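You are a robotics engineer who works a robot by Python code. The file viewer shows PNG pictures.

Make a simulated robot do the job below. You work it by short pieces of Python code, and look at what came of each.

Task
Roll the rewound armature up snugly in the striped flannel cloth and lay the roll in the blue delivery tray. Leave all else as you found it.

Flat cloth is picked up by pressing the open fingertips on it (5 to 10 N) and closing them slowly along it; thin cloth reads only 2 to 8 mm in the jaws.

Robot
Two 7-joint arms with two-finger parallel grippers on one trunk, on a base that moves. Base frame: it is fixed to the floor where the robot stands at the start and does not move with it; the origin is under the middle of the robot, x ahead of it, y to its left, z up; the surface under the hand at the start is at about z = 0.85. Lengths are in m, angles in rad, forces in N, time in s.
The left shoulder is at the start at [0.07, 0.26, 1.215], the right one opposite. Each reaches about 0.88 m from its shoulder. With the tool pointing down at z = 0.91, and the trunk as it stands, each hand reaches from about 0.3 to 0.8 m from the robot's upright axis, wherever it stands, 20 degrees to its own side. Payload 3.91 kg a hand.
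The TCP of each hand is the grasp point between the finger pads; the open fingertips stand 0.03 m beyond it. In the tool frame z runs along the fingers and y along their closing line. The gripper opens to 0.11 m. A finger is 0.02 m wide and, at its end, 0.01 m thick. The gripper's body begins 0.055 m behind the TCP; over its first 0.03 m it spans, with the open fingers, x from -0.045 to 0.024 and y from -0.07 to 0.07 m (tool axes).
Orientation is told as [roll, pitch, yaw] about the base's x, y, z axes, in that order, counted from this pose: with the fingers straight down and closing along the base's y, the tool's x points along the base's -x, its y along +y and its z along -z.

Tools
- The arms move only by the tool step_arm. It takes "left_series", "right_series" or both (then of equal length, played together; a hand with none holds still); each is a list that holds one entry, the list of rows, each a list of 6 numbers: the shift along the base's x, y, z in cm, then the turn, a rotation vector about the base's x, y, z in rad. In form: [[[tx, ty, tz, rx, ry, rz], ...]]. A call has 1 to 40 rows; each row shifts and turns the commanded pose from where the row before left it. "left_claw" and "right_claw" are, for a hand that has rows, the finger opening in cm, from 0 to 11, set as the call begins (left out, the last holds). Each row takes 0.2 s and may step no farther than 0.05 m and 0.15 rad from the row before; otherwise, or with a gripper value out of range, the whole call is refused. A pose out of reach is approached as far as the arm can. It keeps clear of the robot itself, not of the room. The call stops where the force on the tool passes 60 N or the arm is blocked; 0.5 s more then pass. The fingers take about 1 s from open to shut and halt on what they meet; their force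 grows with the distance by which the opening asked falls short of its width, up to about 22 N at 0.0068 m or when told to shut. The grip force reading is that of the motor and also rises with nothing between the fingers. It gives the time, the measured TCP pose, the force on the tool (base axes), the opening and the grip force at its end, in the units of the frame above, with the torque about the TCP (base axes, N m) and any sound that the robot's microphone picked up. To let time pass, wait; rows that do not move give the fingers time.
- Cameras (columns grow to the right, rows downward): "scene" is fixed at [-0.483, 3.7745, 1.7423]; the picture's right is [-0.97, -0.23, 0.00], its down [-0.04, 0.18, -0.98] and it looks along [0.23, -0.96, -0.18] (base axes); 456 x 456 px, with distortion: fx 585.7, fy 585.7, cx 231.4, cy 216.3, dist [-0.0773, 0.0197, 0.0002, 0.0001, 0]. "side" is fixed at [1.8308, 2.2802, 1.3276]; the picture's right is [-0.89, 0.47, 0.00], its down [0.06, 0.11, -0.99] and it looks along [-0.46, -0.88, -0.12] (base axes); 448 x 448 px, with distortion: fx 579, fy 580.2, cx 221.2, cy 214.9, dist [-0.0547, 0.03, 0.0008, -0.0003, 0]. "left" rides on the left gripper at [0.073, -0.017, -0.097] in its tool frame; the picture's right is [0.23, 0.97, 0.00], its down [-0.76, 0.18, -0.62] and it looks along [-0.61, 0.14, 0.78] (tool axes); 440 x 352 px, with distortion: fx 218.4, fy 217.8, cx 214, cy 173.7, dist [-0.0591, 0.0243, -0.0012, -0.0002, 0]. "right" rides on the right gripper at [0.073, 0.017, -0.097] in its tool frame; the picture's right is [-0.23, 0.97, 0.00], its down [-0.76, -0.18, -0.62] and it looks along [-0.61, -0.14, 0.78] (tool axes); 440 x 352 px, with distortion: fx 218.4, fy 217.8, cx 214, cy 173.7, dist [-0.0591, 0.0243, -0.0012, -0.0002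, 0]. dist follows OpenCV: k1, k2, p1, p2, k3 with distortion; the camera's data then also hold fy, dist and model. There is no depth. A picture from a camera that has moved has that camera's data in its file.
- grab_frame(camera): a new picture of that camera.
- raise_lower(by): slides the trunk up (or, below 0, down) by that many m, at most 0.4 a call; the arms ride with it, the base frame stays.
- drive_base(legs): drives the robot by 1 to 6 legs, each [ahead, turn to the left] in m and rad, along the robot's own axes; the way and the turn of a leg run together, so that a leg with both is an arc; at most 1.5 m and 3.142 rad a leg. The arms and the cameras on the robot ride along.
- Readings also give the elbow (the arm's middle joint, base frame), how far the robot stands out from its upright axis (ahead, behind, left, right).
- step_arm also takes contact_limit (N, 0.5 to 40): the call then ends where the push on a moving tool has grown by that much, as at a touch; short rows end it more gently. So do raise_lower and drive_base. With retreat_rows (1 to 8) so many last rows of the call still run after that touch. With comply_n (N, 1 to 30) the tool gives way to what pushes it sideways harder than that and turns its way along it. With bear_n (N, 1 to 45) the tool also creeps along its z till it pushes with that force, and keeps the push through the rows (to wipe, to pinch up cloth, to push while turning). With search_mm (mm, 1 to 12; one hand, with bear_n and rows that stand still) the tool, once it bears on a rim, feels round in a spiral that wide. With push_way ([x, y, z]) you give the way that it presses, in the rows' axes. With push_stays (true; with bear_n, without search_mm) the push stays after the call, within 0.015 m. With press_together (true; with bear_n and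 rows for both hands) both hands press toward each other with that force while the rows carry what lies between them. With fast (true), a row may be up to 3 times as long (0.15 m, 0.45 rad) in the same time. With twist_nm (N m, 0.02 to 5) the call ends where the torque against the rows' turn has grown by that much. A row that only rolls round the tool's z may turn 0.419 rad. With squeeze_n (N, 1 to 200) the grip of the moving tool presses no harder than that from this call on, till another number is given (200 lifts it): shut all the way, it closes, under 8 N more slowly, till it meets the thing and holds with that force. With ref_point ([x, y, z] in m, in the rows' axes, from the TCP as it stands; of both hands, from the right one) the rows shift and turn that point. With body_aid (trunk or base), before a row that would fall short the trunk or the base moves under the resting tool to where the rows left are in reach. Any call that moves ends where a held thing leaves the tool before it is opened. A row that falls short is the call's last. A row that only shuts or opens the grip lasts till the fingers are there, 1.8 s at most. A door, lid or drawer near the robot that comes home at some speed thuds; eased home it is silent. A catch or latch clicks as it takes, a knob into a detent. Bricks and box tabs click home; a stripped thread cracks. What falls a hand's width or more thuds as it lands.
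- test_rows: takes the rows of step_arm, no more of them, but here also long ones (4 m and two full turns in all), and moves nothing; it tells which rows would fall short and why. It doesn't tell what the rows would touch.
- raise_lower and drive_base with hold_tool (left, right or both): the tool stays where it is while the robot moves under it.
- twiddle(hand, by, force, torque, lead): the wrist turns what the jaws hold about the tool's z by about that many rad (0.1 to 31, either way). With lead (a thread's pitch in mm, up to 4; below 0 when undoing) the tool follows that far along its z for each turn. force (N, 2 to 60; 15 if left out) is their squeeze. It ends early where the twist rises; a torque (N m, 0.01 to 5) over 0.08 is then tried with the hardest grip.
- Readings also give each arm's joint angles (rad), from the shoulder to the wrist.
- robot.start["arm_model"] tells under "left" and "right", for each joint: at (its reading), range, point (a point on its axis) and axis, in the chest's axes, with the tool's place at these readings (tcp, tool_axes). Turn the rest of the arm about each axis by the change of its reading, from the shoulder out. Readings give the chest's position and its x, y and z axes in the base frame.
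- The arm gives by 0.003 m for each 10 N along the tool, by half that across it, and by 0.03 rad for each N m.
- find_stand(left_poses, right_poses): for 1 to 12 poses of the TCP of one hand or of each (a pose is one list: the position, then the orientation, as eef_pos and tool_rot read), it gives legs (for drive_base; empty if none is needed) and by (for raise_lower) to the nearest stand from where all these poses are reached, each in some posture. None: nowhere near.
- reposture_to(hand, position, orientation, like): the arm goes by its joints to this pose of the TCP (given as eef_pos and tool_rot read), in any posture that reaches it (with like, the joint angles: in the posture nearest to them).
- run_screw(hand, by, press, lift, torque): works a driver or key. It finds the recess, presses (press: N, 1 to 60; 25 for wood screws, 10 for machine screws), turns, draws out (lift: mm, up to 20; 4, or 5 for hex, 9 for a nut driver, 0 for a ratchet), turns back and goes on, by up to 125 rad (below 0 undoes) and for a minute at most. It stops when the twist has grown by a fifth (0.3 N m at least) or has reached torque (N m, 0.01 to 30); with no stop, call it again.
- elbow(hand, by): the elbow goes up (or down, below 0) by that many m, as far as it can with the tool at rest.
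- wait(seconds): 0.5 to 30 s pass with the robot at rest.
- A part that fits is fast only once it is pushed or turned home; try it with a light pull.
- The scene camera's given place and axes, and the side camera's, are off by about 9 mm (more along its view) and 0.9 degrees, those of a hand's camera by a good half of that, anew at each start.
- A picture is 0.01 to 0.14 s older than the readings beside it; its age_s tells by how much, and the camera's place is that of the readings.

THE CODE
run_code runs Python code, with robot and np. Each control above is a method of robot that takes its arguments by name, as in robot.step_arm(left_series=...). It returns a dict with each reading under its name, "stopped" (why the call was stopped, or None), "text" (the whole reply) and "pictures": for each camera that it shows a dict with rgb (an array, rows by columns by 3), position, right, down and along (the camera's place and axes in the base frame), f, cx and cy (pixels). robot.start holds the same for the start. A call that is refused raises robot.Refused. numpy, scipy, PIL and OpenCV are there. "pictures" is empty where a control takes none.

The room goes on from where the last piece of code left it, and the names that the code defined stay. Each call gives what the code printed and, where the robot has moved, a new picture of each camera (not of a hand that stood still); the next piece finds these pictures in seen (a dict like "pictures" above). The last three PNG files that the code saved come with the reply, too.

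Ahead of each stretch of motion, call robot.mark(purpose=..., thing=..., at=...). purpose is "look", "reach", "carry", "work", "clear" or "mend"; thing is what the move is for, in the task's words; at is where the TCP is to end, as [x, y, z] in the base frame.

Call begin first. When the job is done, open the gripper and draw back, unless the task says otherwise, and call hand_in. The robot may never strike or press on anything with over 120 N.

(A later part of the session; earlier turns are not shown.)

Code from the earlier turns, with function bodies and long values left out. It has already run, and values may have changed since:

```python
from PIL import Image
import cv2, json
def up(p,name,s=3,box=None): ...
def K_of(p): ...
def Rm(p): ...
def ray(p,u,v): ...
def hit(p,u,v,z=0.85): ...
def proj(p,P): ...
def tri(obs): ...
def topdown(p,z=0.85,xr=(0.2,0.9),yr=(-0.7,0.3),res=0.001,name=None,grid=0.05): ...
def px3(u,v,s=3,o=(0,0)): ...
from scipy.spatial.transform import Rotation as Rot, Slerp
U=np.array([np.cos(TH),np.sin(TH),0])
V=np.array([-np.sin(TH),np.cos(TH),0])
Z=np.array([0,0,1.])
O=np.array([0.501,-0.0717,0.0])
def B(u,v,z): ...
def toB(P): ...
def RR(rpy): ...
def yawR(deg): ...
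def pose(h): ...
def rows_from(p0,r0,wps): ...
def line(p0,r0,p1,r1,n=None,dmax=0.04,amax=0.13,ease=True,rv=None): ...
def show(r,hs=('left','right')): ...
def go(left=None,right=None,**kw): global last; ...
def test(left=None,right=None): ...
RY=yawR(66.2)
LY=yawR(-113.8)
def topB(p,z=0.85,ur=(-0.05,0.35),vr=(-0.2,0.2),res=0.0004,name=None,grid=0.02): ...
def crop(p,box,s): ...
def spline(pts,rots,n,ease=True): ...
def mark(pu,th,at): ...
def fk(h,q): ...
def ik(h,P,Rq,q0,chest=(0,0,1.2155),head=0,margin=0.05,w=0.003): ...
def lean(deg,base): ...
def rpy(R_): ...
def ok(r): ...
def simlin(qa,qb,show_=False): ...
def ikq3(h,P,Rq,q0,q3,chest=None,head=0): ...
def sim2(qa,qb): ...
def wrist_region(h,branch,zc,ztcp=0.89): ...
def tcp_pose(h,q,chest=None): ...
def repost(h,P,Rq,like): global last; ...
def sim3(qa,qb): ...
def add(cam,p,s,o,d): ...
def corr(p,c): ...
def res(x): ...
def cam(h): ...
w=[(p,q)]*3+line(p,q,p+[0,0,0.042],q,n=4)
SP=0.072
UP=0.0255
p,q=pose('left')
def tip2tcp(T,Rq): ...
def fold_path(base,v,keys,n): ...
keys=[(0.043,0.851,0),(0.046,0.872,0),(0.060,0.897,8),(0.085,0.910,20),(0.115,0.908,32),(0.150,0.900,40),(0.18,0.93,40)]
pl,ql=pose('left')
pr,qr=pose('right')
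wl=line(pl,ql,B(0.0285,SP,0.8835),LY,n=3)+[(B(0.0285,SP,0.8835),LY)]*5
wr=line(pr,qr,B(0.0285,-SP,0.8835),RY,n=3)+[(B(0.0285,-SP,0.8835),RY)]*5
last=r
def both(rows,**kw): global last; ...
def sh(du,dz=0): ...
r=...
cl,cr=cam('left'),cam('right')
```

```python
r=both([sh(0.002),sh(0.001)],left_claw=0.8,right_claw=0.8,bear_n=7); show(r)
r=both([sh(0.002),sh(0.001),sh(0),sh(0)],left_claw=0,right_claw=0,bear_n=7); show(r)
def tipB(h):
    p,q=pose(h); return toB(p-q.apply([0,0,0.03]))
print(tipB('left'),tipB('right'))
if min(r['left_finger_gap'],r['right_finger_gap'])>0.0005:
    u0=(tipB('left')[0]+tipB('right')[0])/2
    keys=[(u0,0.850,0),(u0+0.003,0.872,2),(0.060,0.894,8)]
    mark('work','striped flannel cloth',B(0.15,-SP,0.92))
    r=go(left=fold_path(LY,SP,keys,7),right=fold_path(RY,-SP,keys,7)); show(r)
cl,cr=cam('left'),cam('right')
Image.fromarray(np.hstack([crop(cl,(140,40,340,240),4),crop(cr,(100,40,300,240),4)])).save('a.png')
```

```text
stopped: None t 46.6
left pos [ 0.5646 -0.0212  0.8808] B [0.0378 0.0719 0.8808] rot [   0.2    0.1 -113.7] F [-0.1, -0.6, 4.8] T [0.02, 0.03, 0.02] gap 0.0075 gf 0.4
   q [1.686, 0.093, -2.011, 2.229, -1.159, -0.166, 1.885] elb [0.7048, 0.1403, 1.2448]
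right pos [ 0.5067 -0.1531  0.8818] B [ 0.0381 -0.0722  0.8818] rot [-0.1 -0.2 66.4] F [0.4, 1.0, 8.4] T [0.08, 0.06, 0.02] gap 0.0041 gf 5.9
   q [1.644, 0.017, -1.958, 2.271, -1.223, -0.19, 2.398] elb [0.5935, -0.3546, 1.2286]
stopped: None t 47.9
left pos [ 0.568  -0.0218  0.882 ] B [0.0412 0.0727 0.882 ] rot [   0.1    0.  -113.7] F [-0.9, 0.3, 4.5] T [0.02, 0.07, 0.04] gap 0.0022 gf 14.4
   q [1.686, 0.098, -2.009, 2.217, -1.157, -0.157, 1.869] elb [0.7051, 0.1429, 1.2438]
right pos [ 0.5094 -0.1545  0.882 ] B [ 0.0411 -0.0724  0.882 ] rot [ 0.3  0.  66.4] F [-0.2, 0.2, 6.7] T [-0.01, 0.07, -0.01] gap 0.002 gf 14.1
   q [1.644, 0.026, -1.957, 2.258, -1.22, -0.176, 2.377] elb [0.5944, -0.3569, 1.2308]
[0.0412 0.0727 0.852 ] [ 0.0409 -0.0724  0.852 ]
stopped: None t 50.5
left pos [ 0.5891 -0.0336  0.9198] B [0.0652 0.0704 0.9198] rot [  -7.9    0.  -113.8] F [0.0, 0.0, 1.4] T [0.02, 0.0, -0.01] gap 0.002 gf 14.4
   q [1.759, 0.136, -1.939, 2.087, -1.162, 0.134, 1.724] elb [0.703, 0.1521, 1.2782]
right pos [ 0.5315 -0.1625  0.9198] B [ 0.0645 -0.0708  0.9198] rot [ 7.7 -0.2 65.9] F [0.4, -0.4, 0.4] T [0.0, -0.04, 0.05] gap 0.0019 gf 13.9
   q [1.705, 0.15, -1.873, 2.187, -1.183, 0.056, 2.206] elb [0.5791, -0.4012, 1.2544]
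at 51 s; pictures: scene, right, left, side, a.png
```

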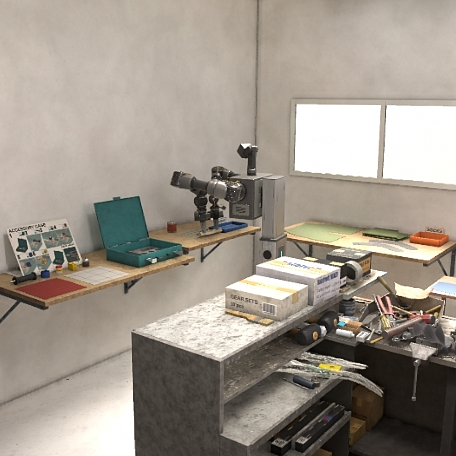

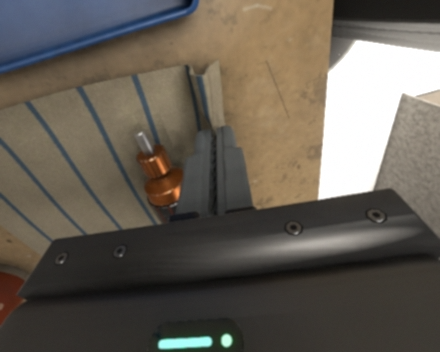

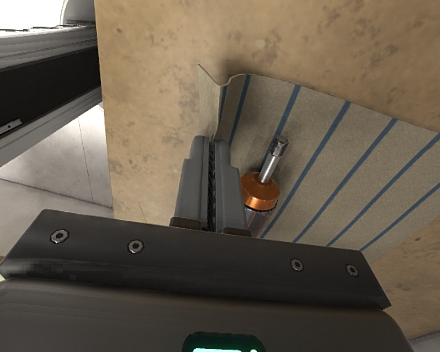

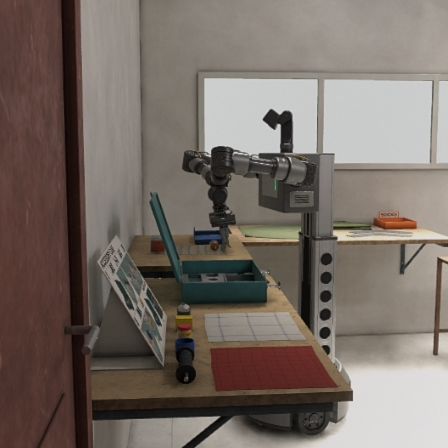

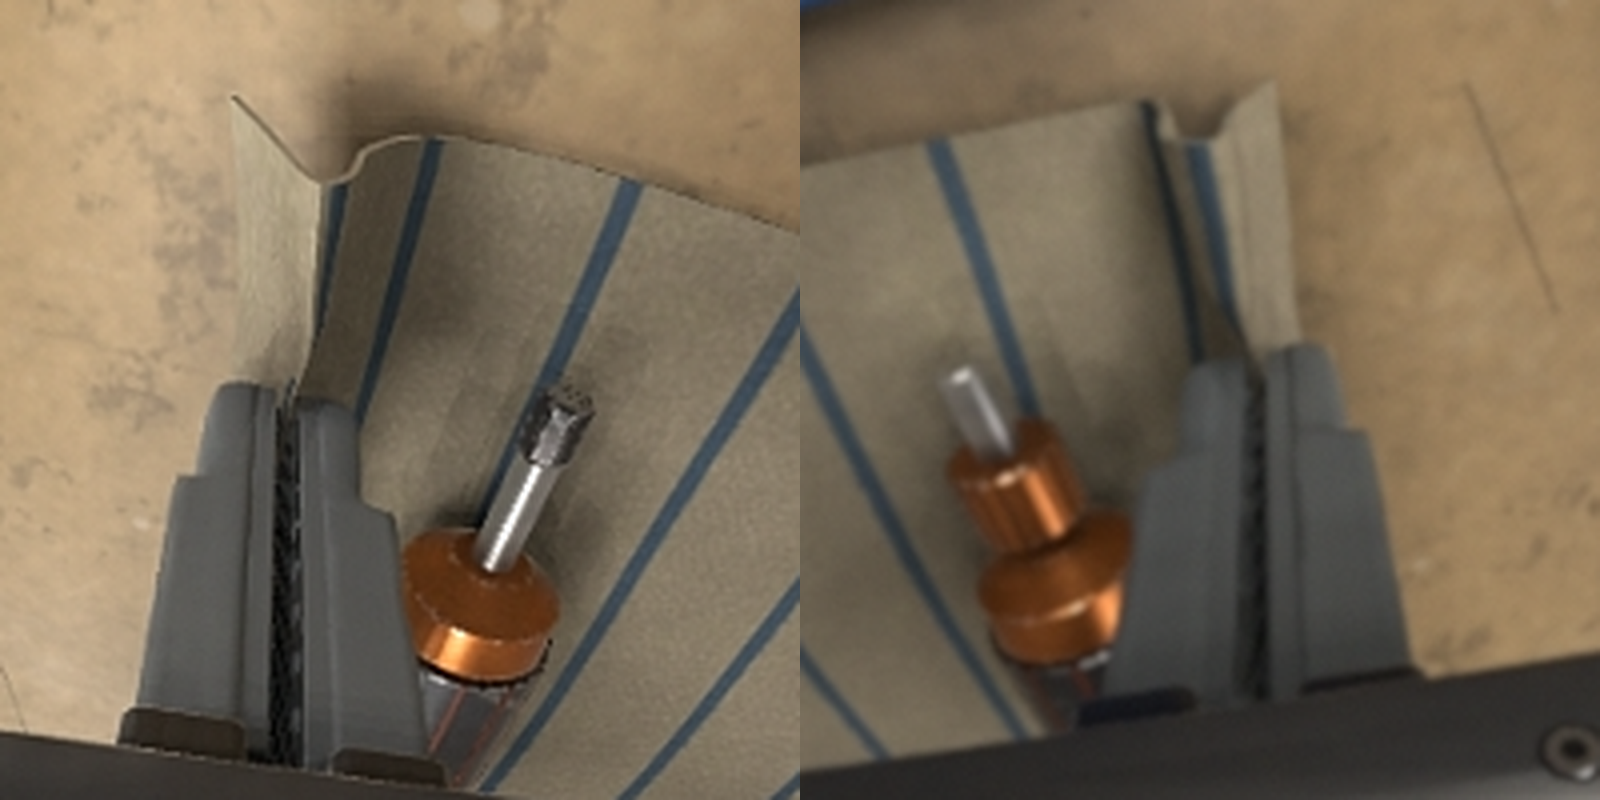

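```python
def fold_from(h,base,v,keys,n):
    t=tipB(h); p,q=pose(h)
    pts=[B(*t)]+[B(u,v,z) for u,z,a in keys]; rots=[q]+[lean(a,base) for u,z,a in keys]
    return [(tip2tcp(T,Rq),Rq) for T,Rq in spline(pts,rots,n)]
keys=[(0.082,0.908,17),(0.108,0.909,25),(0.135,0.903,32)]
wl,wr=fold_from('left',LY,0.071,keys,12),fold_from('right',RY,-0.071,keys,12)
if ok(test(left=wl,right=wr)):
    r=go(left=wl,right=wr); show(r); print(tipB('left'),tipB('right'))
cl,cr=cam('left'),cam('right')
def pair(name='a.png',bl=(120,20,340,240),br=(100,20,320,240),s=4):
    Image.fromarray(np.hstack([crop(cl,bl,s),crop(cr,br,s)])).save(name)
pair()
up(robot.grab_frame(camera='side')['pictures']['side'],'s.png',12,(160,205,260,265))
```

```text
every row is in reach
stopped: None t 53.4
left pos [ 0.669  -0.0664  0.9293] B [0.1516 0.0726 0.9293] rot [ -31.9    0.1 -113.8] F [-0.3, -0.5, 0.7] T [-0.02, -0.03, -0.01] gap 0.002 gf 14.5
   q [1.782, -0.096, -2.213, 1.333, -1.206, 0.871, 1.131] elb [0.6805, 0.0747, 1.2761]
right pos [ 0.6108 -0.1974  0.9286] B [ 0.1512 -0.0707  0.9286] rot [31.8  0.3 66.2] F [0.0, 0.0, 0.4] T [0.0, 0.01, -0.01] gap 0.0019 gf 14.6
   q [1.681, 0.201, -1.946, 1.595, -1.211, 0.654, 1.588] elb [0.5715, -0.4172, 1.2451]
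[0.1357 0.0727 0.9038] [ 0.1354 -0.0708  0.9031]
at 54 s; pictures: scene, right, left, side, a.png, s.png
```

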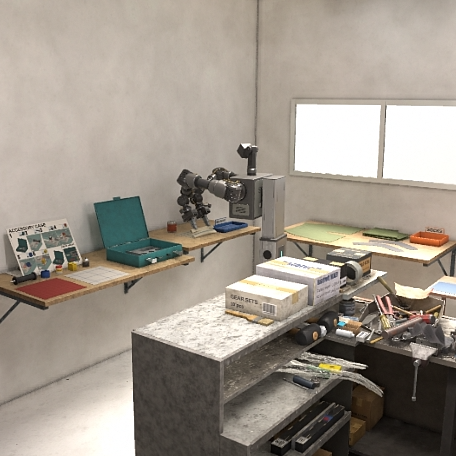

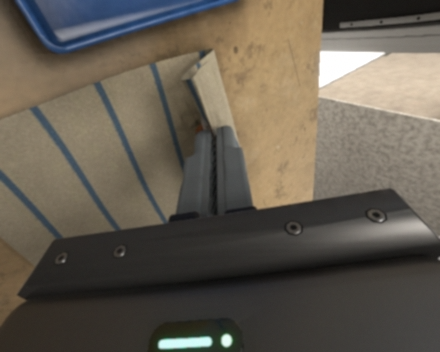

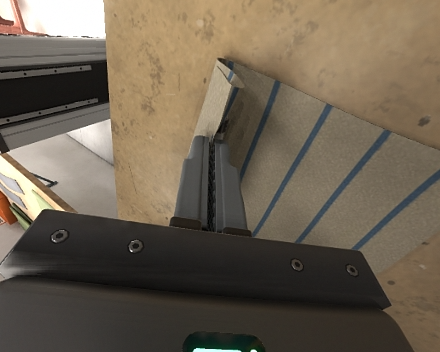

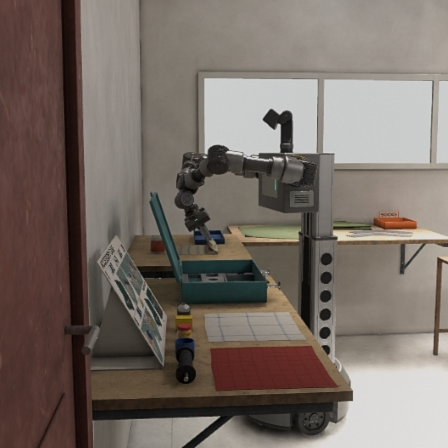

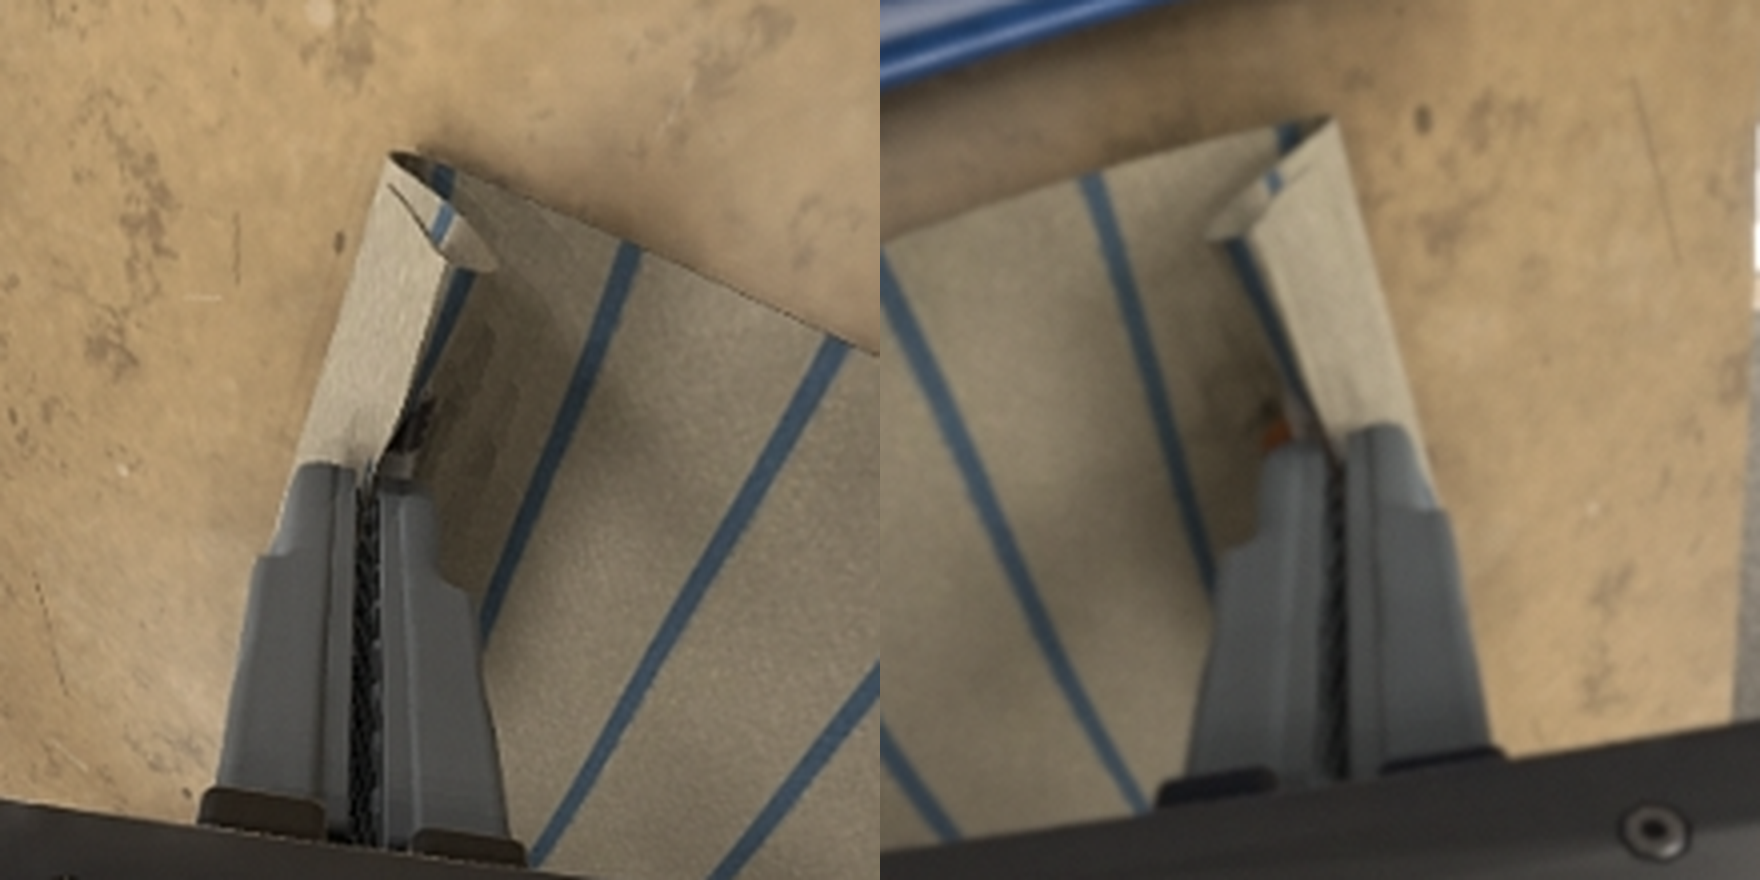

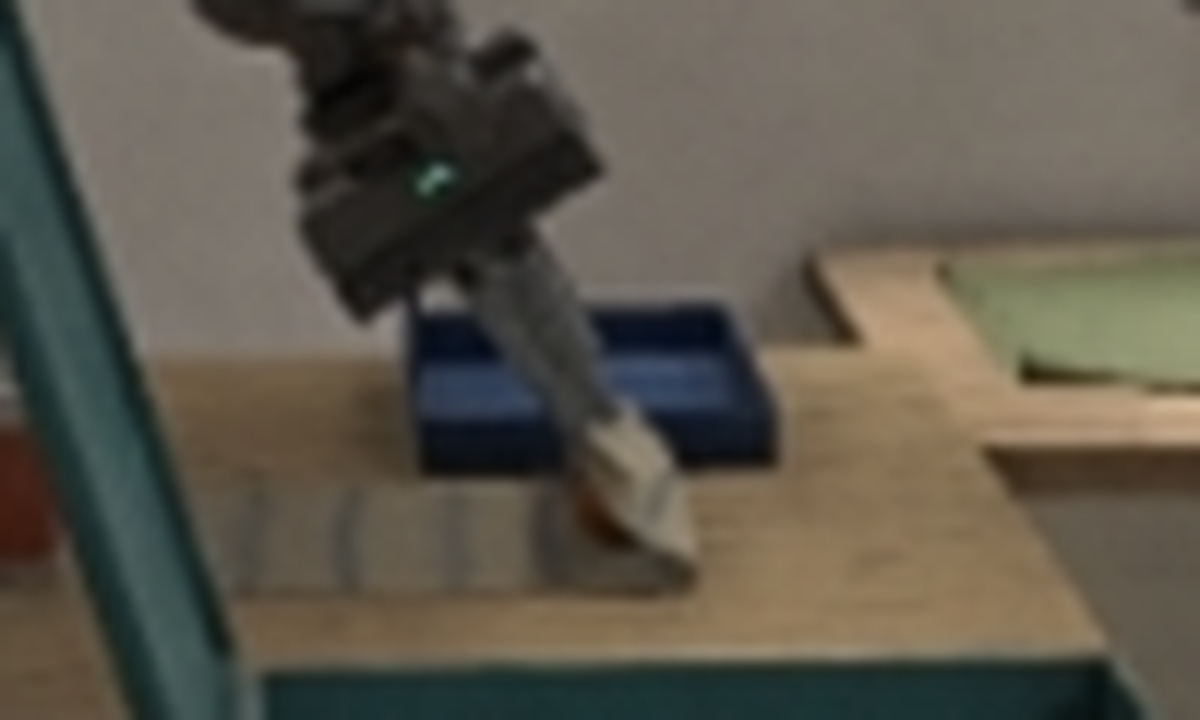

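```python
def hitv(p,u,v,vv):
    d=ray(p,u,v); o=np.array(p['position']); t=(vv-(o-O)@V)/(d@V); return toB(o+d*t)
def sect(p,vv,ur=(0.05,0.25),zr=(0.84,0.93),res=0.0002,grid=0.01):
    us=np.arange(ur[0],ur[1],res); zs=np.arange(zr[1],zr[0],-res)
    Zz,Uu=np.meshgrid(zs,us,indexing='ij')
    P=O+Uu.ravel()[:,None]*U+vv*V+Zz.ravel()[:,None]*Z
    uv=proj(p,P).astype(np.float32)
    im=np.ascontiguousarray(cv2.remap(np.asarray(p['rgb']).astype(np.uint8),uv[:,0].reshape(Uu.shape),uv[:,1].reshape(Uu.shape),cv2.INTER_CUBIC))
    ov=im.copy()
    xs=np.arange(np.ceil(ur[0]/grid)*grid,ur[1],grid); ys=np.arange(np.ceil(zr[0]/grid)*grid,zr[1],grid)
    for x in xs: c=int(round((x-ur[0])/res)); cv2.line(ov,(c,0),(c,im.shape[0]),(255,255,0),1)
    for y in ys: c=int(round((zr[1]-y)/res)); cv2.line(ov,(0,c),(im.shape[1],c),(255,255,0),1)
    im=cv2.addWeighted(im,0.8,ov,0.2,0)
    for x in xs: cv2.putText(im,'%.2f'%x,(int(round((x-ur[0])/res))+2,12),0,0.4,(255,0,0),1)
    for y in ys: cv2.putText(im,'%.2f'%y,(2,int(round((zr[1]-y)/res))-2),0,0.4,(255,0,0),1)
    return im
print(toB(cl['position']),toB(cr['position']))
for n,(u,v) in dict(fold=(391,153),s3=(443,172),s4=(632,247),s2=(447,205),nose=(497,266),s1=(465,268),crest=(447,257),edge=(390,185)).items():
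    print(n,hitv(cl,*px3(u,v,4,(120,20)),0.12))
print('shaft',hitv(cl,*px3(420,415,4,(120,20)),0.08),toB(hit(cl,*px3(420,415,4,(120,20)),0.8725)))
print('shaftR',hitv(cr,*px3(1300-880,408,4,(100,20)),-0.085),toB(hit(cr,*px3(1300-880,408,4,(100,20)),0.8725)))
pair(bl=(180,45,270,155),br=(165,40,255,150),s=9)
```

```text
[0.1884 0.1494 1.0211] [ 0.1918 -0.1402  1.0203]
fold [0.1096 0.12   0.8741]
s3 [0.1198 0.12   0.8737]
s4 [0.1554 0.12   0.8751]
s2 [0.1313 0.12   0.894 ]
nose [0.1489 0.12   0.9138]
s1 [0.1473 0.12   0.9198]
crest [0.144  0.12   0.9184]
edge [0.1219 0.12   0.8953]
shaft [0.1302 0.08   0.879 ] [0.1275 0.0768 0.8725]
shaftR [ 0.1405 -0.085   0.9015] [ 0.1279 -0.0715  0.8725]
at 54 s; pictures: a.png
```

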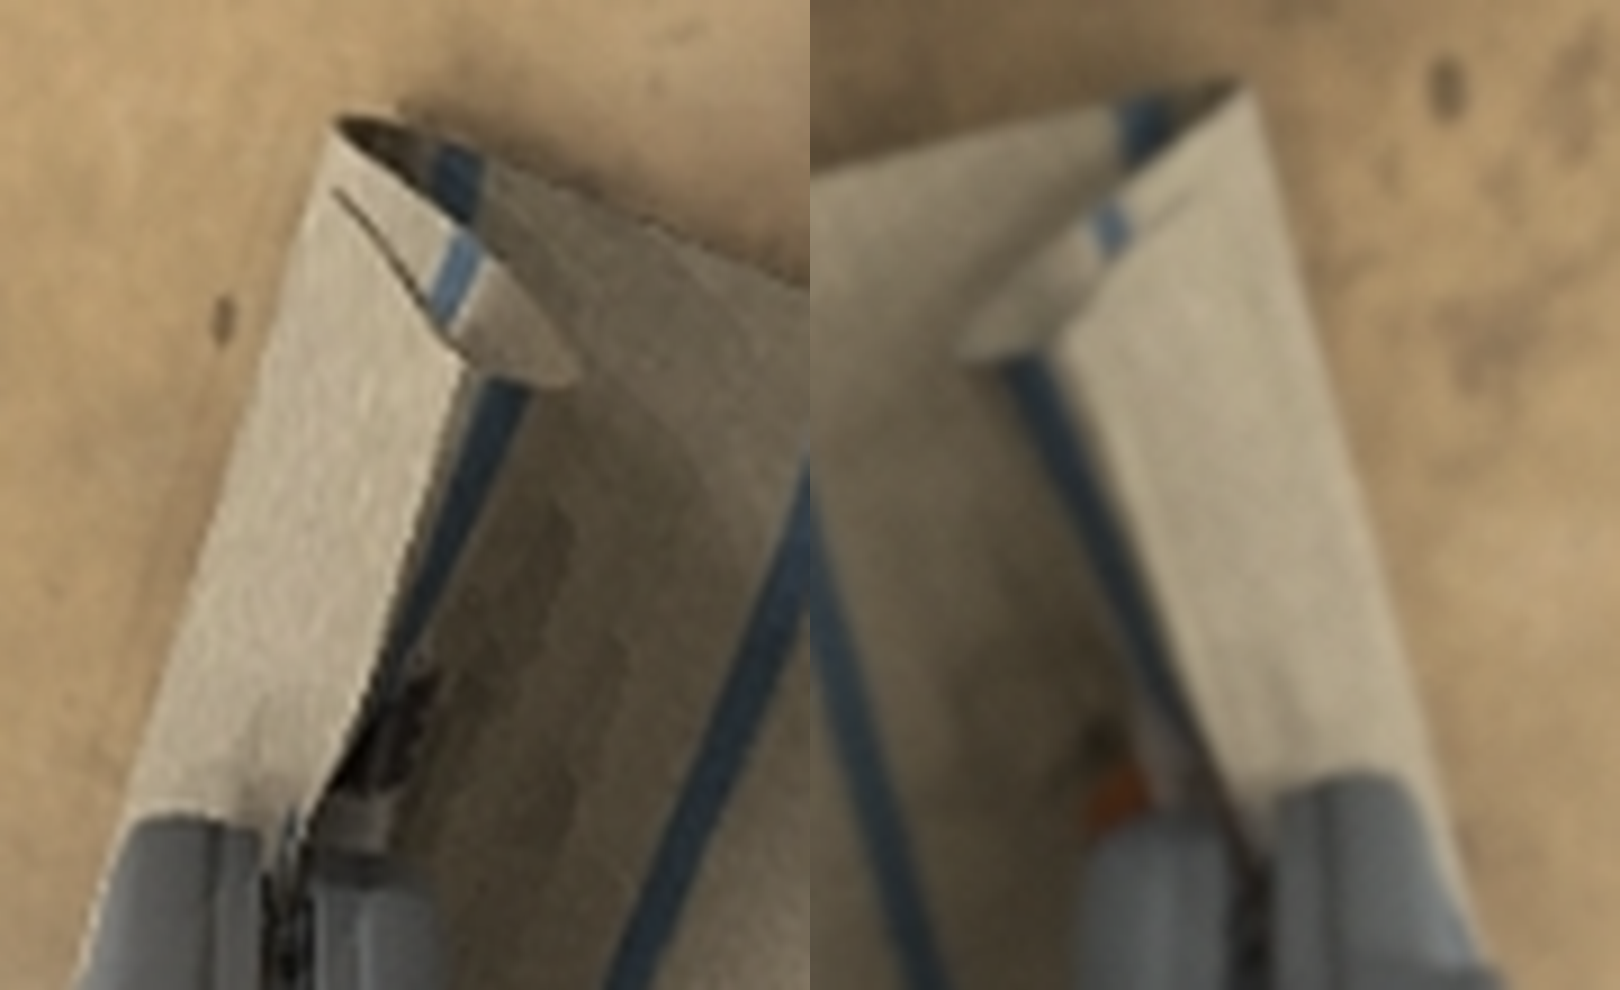

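```python
keys=[(0.150,0.899,31),(0.161,0.890,30)]
wl,wr=fold_from('left',LY,0.071,keys,6),fold_from('right',RY,-0.071,keys,6)
if ok(test(left=wl,right=wr)):
    r=go(left=wl,right=wr); show(r); print(tipB('left'),tipB('right'))
cl,cr=cam('left'),cam('right')
pair(bl=(160,30,280,160),br=(150,25,270,155),s=7)
def sideup(name='s.png',box=(160,215,240,265),s=14): up(robot.grab_frame(camera='side')['pictures']['side'],name,s,box)
sideup()
```

```text
every row is in reach
stopped: None t 55.3
left pos [ 0.6902 -0.0783  0.9163] B [0.1758 0.0703 0.9163] rot [ -29.9    0.2 -113.7] F [-0.2, -0.5, 0.6] T [0.0, -0.02, -0.02] gap 0.002 gf 15.1
   q [1.758, -0.148, -2.278, 1.208, -1.194, 0.897, 1.068] elb [0.6771, 0.0541, 1.2626]
right pos [ 0.6342 -0.2089  0.9164] B [ 0.1772 -0.0718  0.9164] rot [30.3 -0.2 66.2] F [0.3, 0.6, 0.5] T [0.01, -0.02, 0.02] gap 0.0019 gf 13.8
   q [1.674, 0.182, -1.99, 1.499, -1.208, 0.656, 1.504] elb [0.5778, -0.4147, 1.2433]
[0.1608 0.0704 0.8903] [ 0.1621 -0.0717  0.8905]
at 56 s; pictures: scene, right, left, side, a.png, s.png
```

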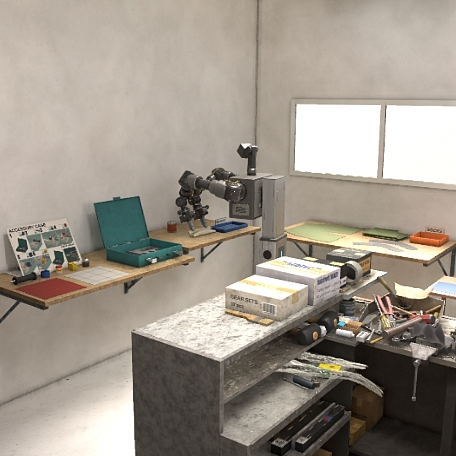

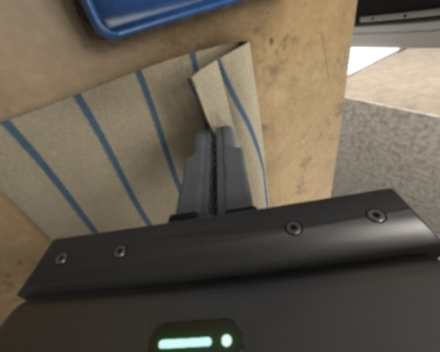

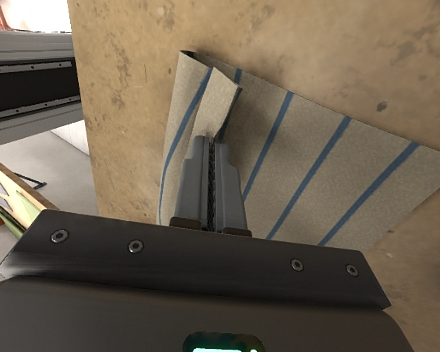

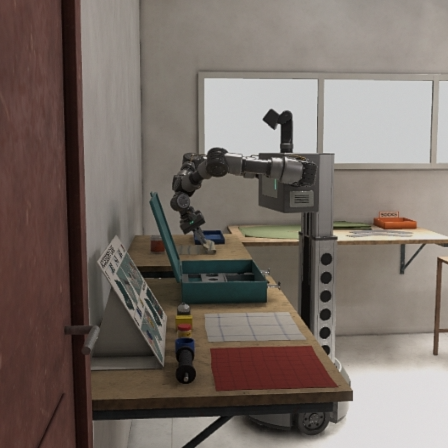

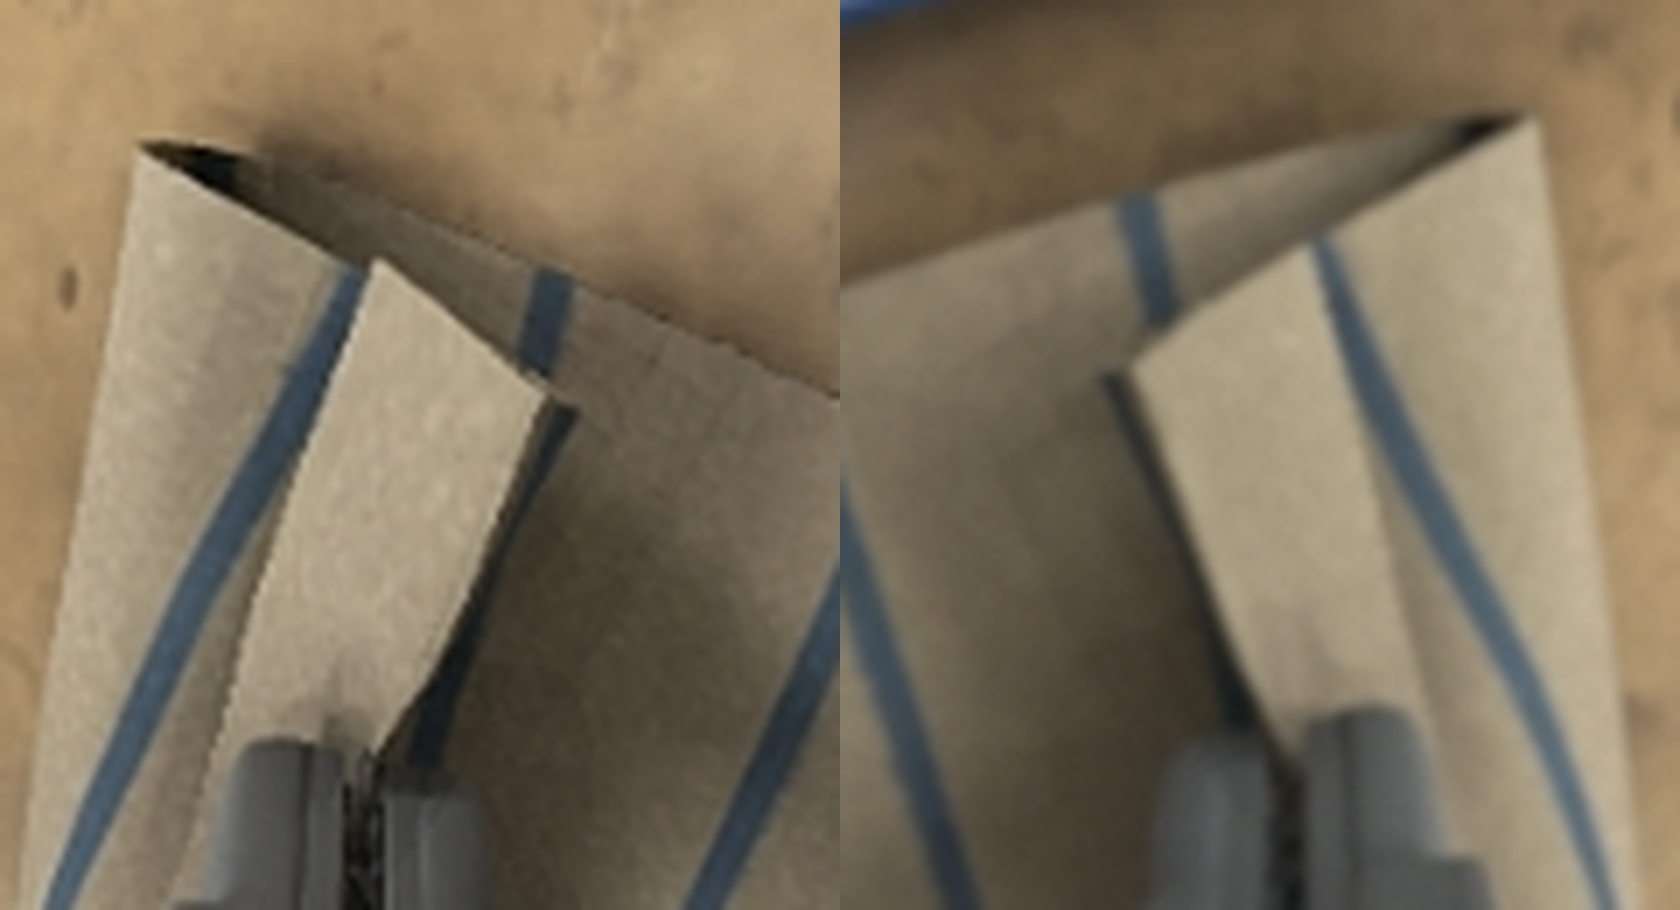

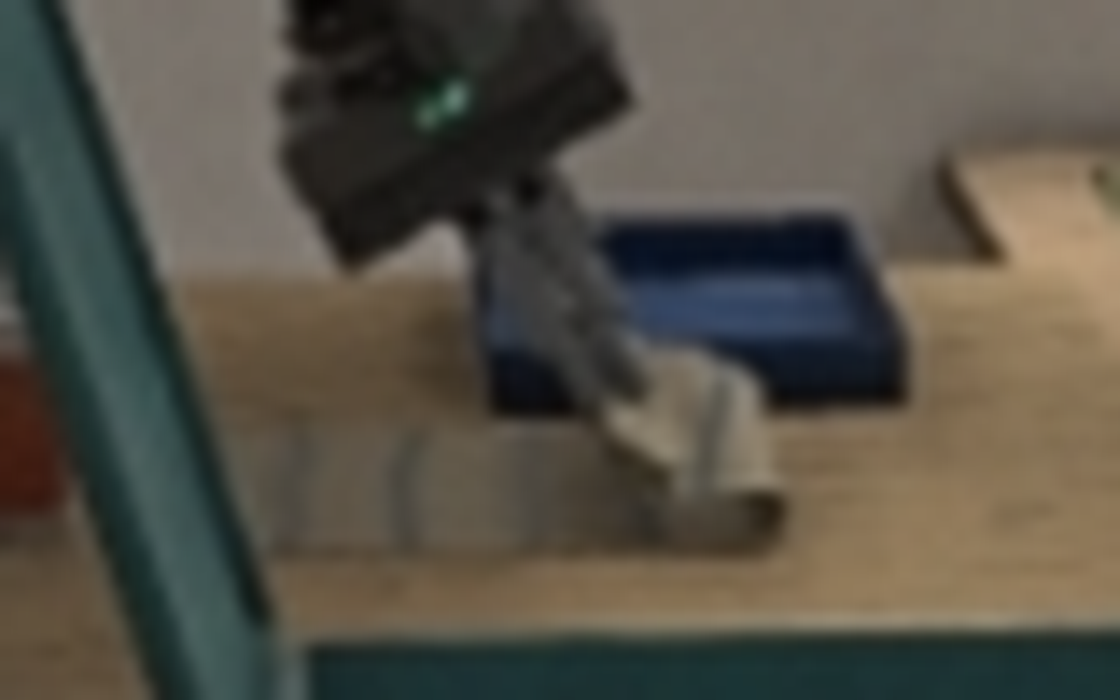

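```python
keys=[(0.172,0.900,28),(0.182,0.925,18)]
wl,wr=fold_from('left',LY,0.071,keys,6),fold_from('right',RY,-0.071,keys,6)
wl=[pose('left')]*3+wl; wr=[pose('right')]*3+wr
if ok(test(left=wl,right=wr)):
    mark('clear','striped flannel cloth',wr[-1][0])
    r=go(left=wl,right=wr,left_claw=1.8,right_claw=1.8); show(r); print(tipB('left'),tipB('right'))
cl,cr=cam('left'),cam('right')
pair(bl=(110,30,290,230),br=(130,25,310,225),s=5)
sideup()
```

```text
every row is in reach
stopped: None t 58.2
left pos [ 0.7047 -0.0844  0.9529] B [0.1915 0.0706 0.9529] rot [ -18.    -0.2 -113.8] F [-0.7, 0.3, 0.1] T [-0.01, 0.01, -0.03] gap 0.0182 gf 0.1
   q [1.852, -0.038, -2.129, 1.403, -1.166, 0.667, 1.206] elb [0.6831, 0.0953, 1.3023]
right pos [ 0.6475 -0.2129  0.9532] B [ 0.191  -0.0701  0.9532] rot [17.8  0.1 66.1] F [0.0, -0.8, -0.3] T [0.0, 0.0, -0.03] gap 0.0183 gf 0.0
   q [1.787, 0.209, -1.955, 1.658, -1.196, 0.492, 1.644] elb [0.5696, -0.4235, 1.2835]
[0.1822 0.0705 0.9244] [ 0.1818 -0.0701  0.9246]
at 58 s; pictures: scene, right, left, side, a.png, s.png
```

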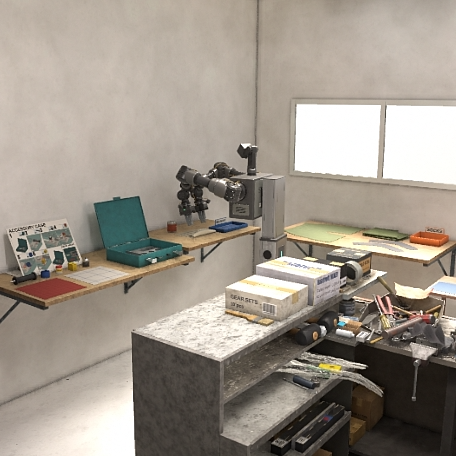

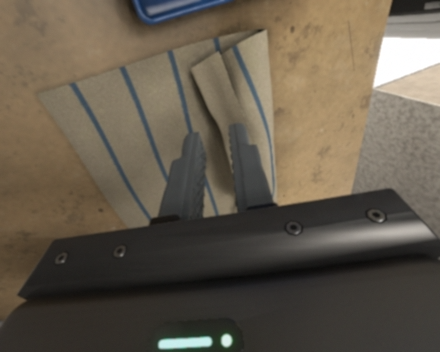

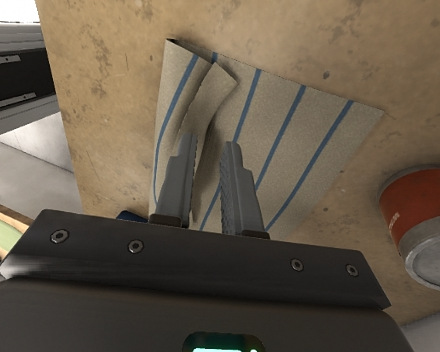

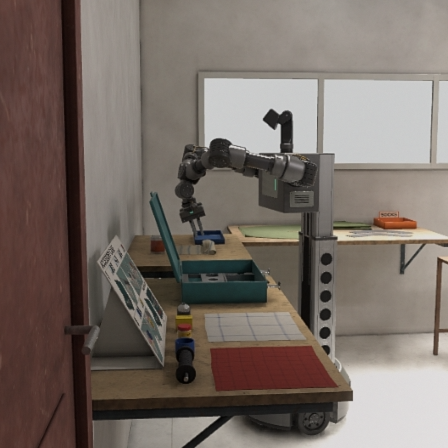

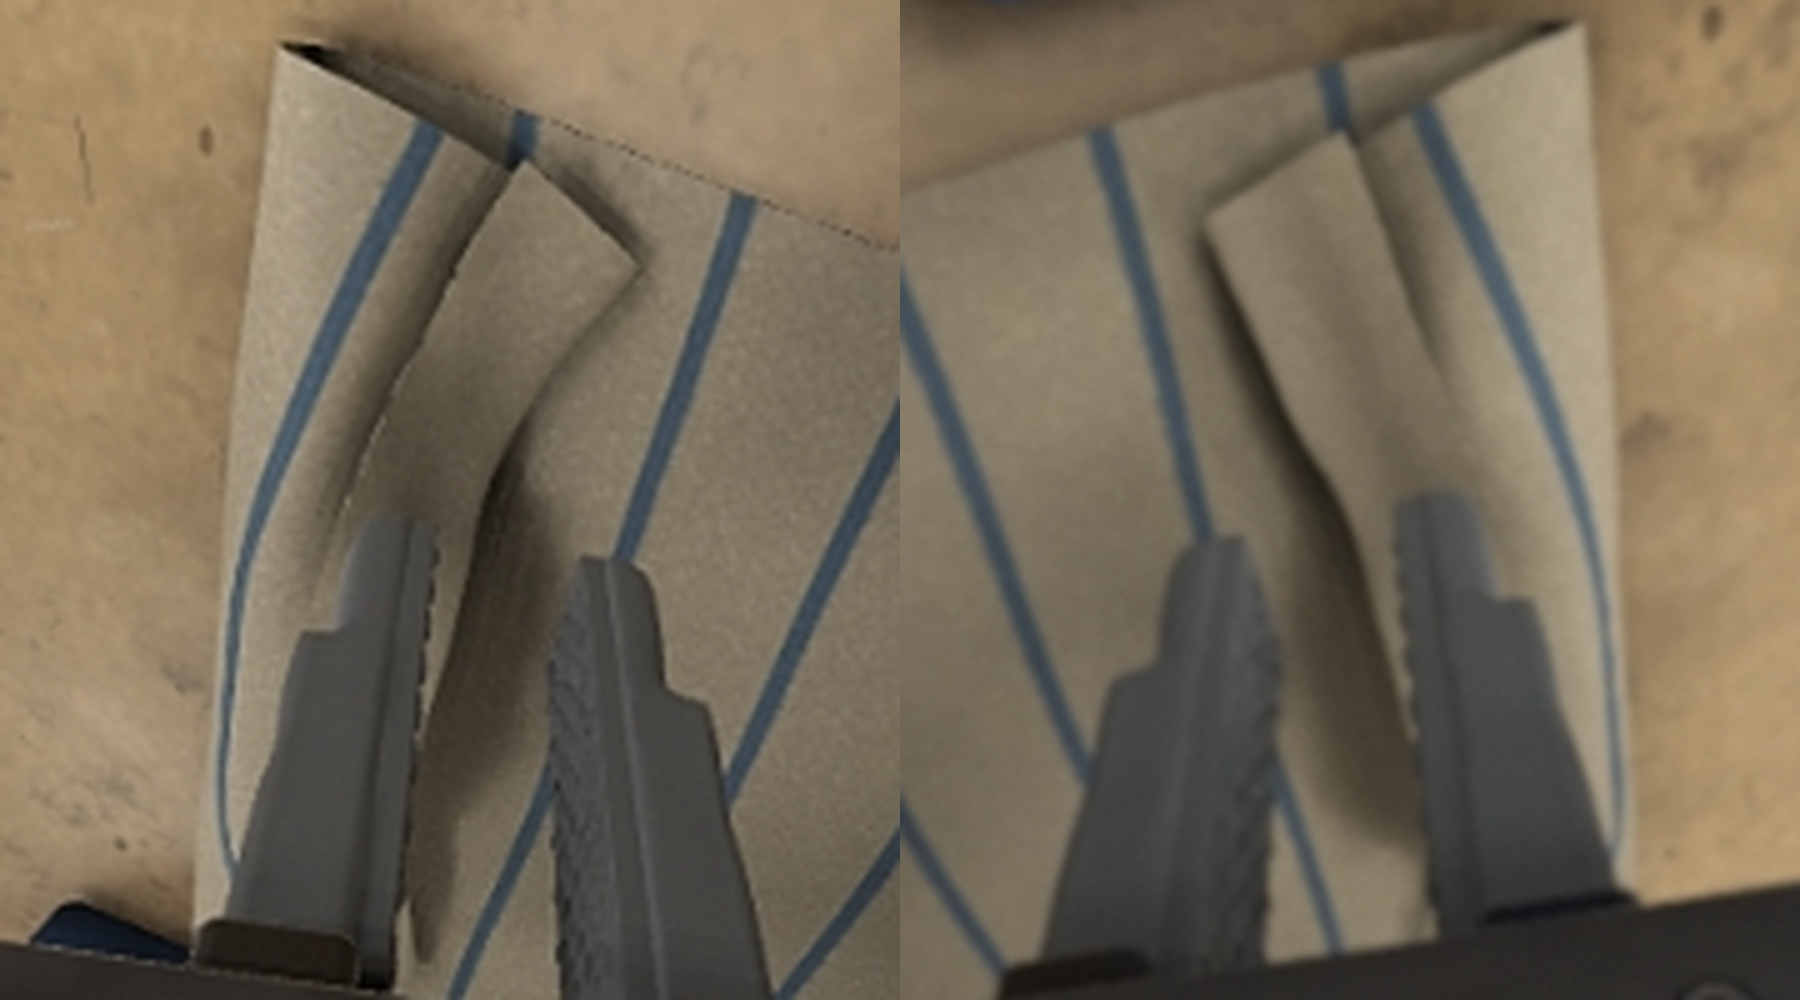

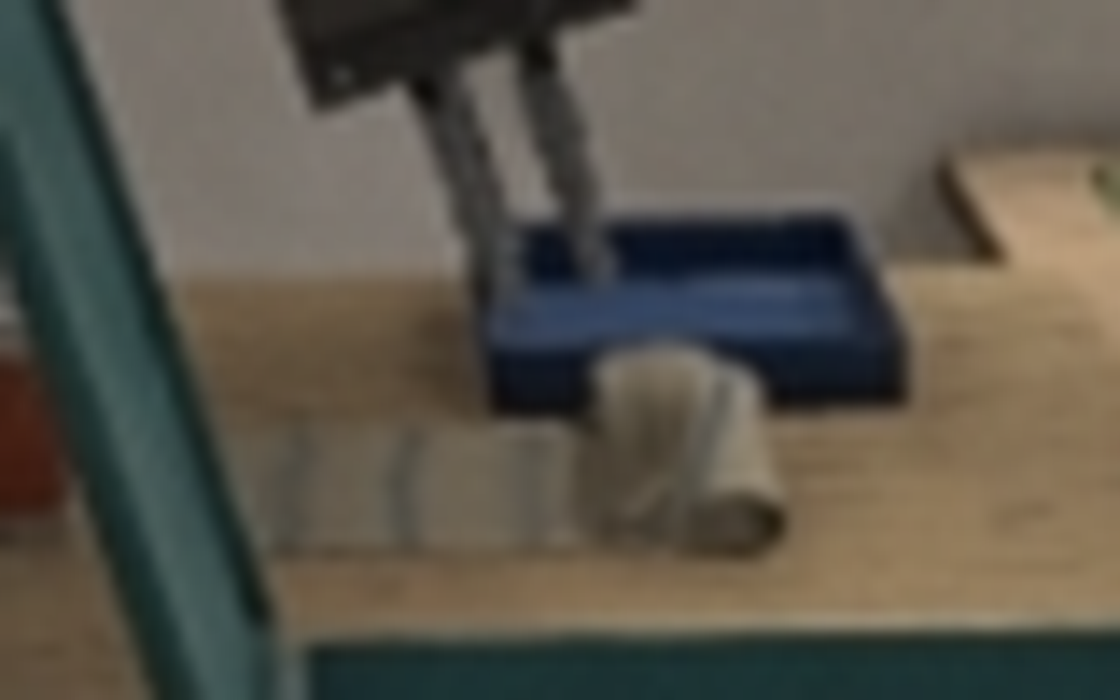

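```python
LOBS=Rot.from_rotvec(U*np.radians(-22))*LY
print('left tool z dir',toB(LOBS.apply([0,0,-1])+O))
p,q=pose('left'); wl=spline([p,B(0.205,0.12,0.98),B(0.22,0.165,0.99)],[q,Slerp([0,1],Rot.concatenate([q,LOBS]))(0.5),LOBS],9)
p,q=pose('right'); wr=spline([p,B(0.16,-0.04,0.957),B(0.108,0.002,0.945)],[q,lean(9,RY),RY],9)
if ok(test(left=wl,right=wr)):
    mark('reach','armature in the flannel cloth',B(0.108,0.002,0.92))
    r=go(left=wl,right=wr,left_claw=11,right_claw=1.8); show(r); print(tipB('left'),tipB('right'))
cl,cr=cam('left'),cam('right')
pair(bl=(100,30,320,240),br=(100,0,320,210),s=4)
topB(cr,z=0.874,ur=(0.06,0.22),vr=(-0.13,0.10),res=0.0002,grid=0.01,name='b.png')
topB(cl,z=0.874,ur=(0.06,0.22),vr=(-0.10,0.14),res=0.0002,grid=0.01,name='c.png')
```

```text
left tool z dir [ 0.     -0.3746 -0.9272]
every row is in reach
stopped: None t 60.5
left pos [ 0.7692 -0.0089  0.9909] B [0.22   0.1657 0.9909] rot [   0.1  -22.3 -113.7] F [0.0, -0.3, 0.5] T [-0.02, 0.01, -0.01] gap 0.1092 gf 0.1
   q [1.871, 0.485, -2.018, 1.691, -0.887, 0.422, 1.107] elb [0.6937, 0.2899, 1.3051]
right pos [ 0.5994 -0.1146  0.9445] B [0.1073 0.0005 0.9445] rot [ 0.1  0.4 66.4] F [0.2, -0.7, 0.6] T [0.01, 0.05, 0.03] gap 0.0183 gf 0.1
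   q [1.799, -0.026, -1.873, 1.946, -1.206, 0.108, 2.149] elb [0.5896, -0.3352, 1.2907]
[0.2201 0.1543 0.9632] [0.1073 0.0002 0.9145]
at 61 s; pictures: scene, right, left, side, a.png, b.png, c.png
```

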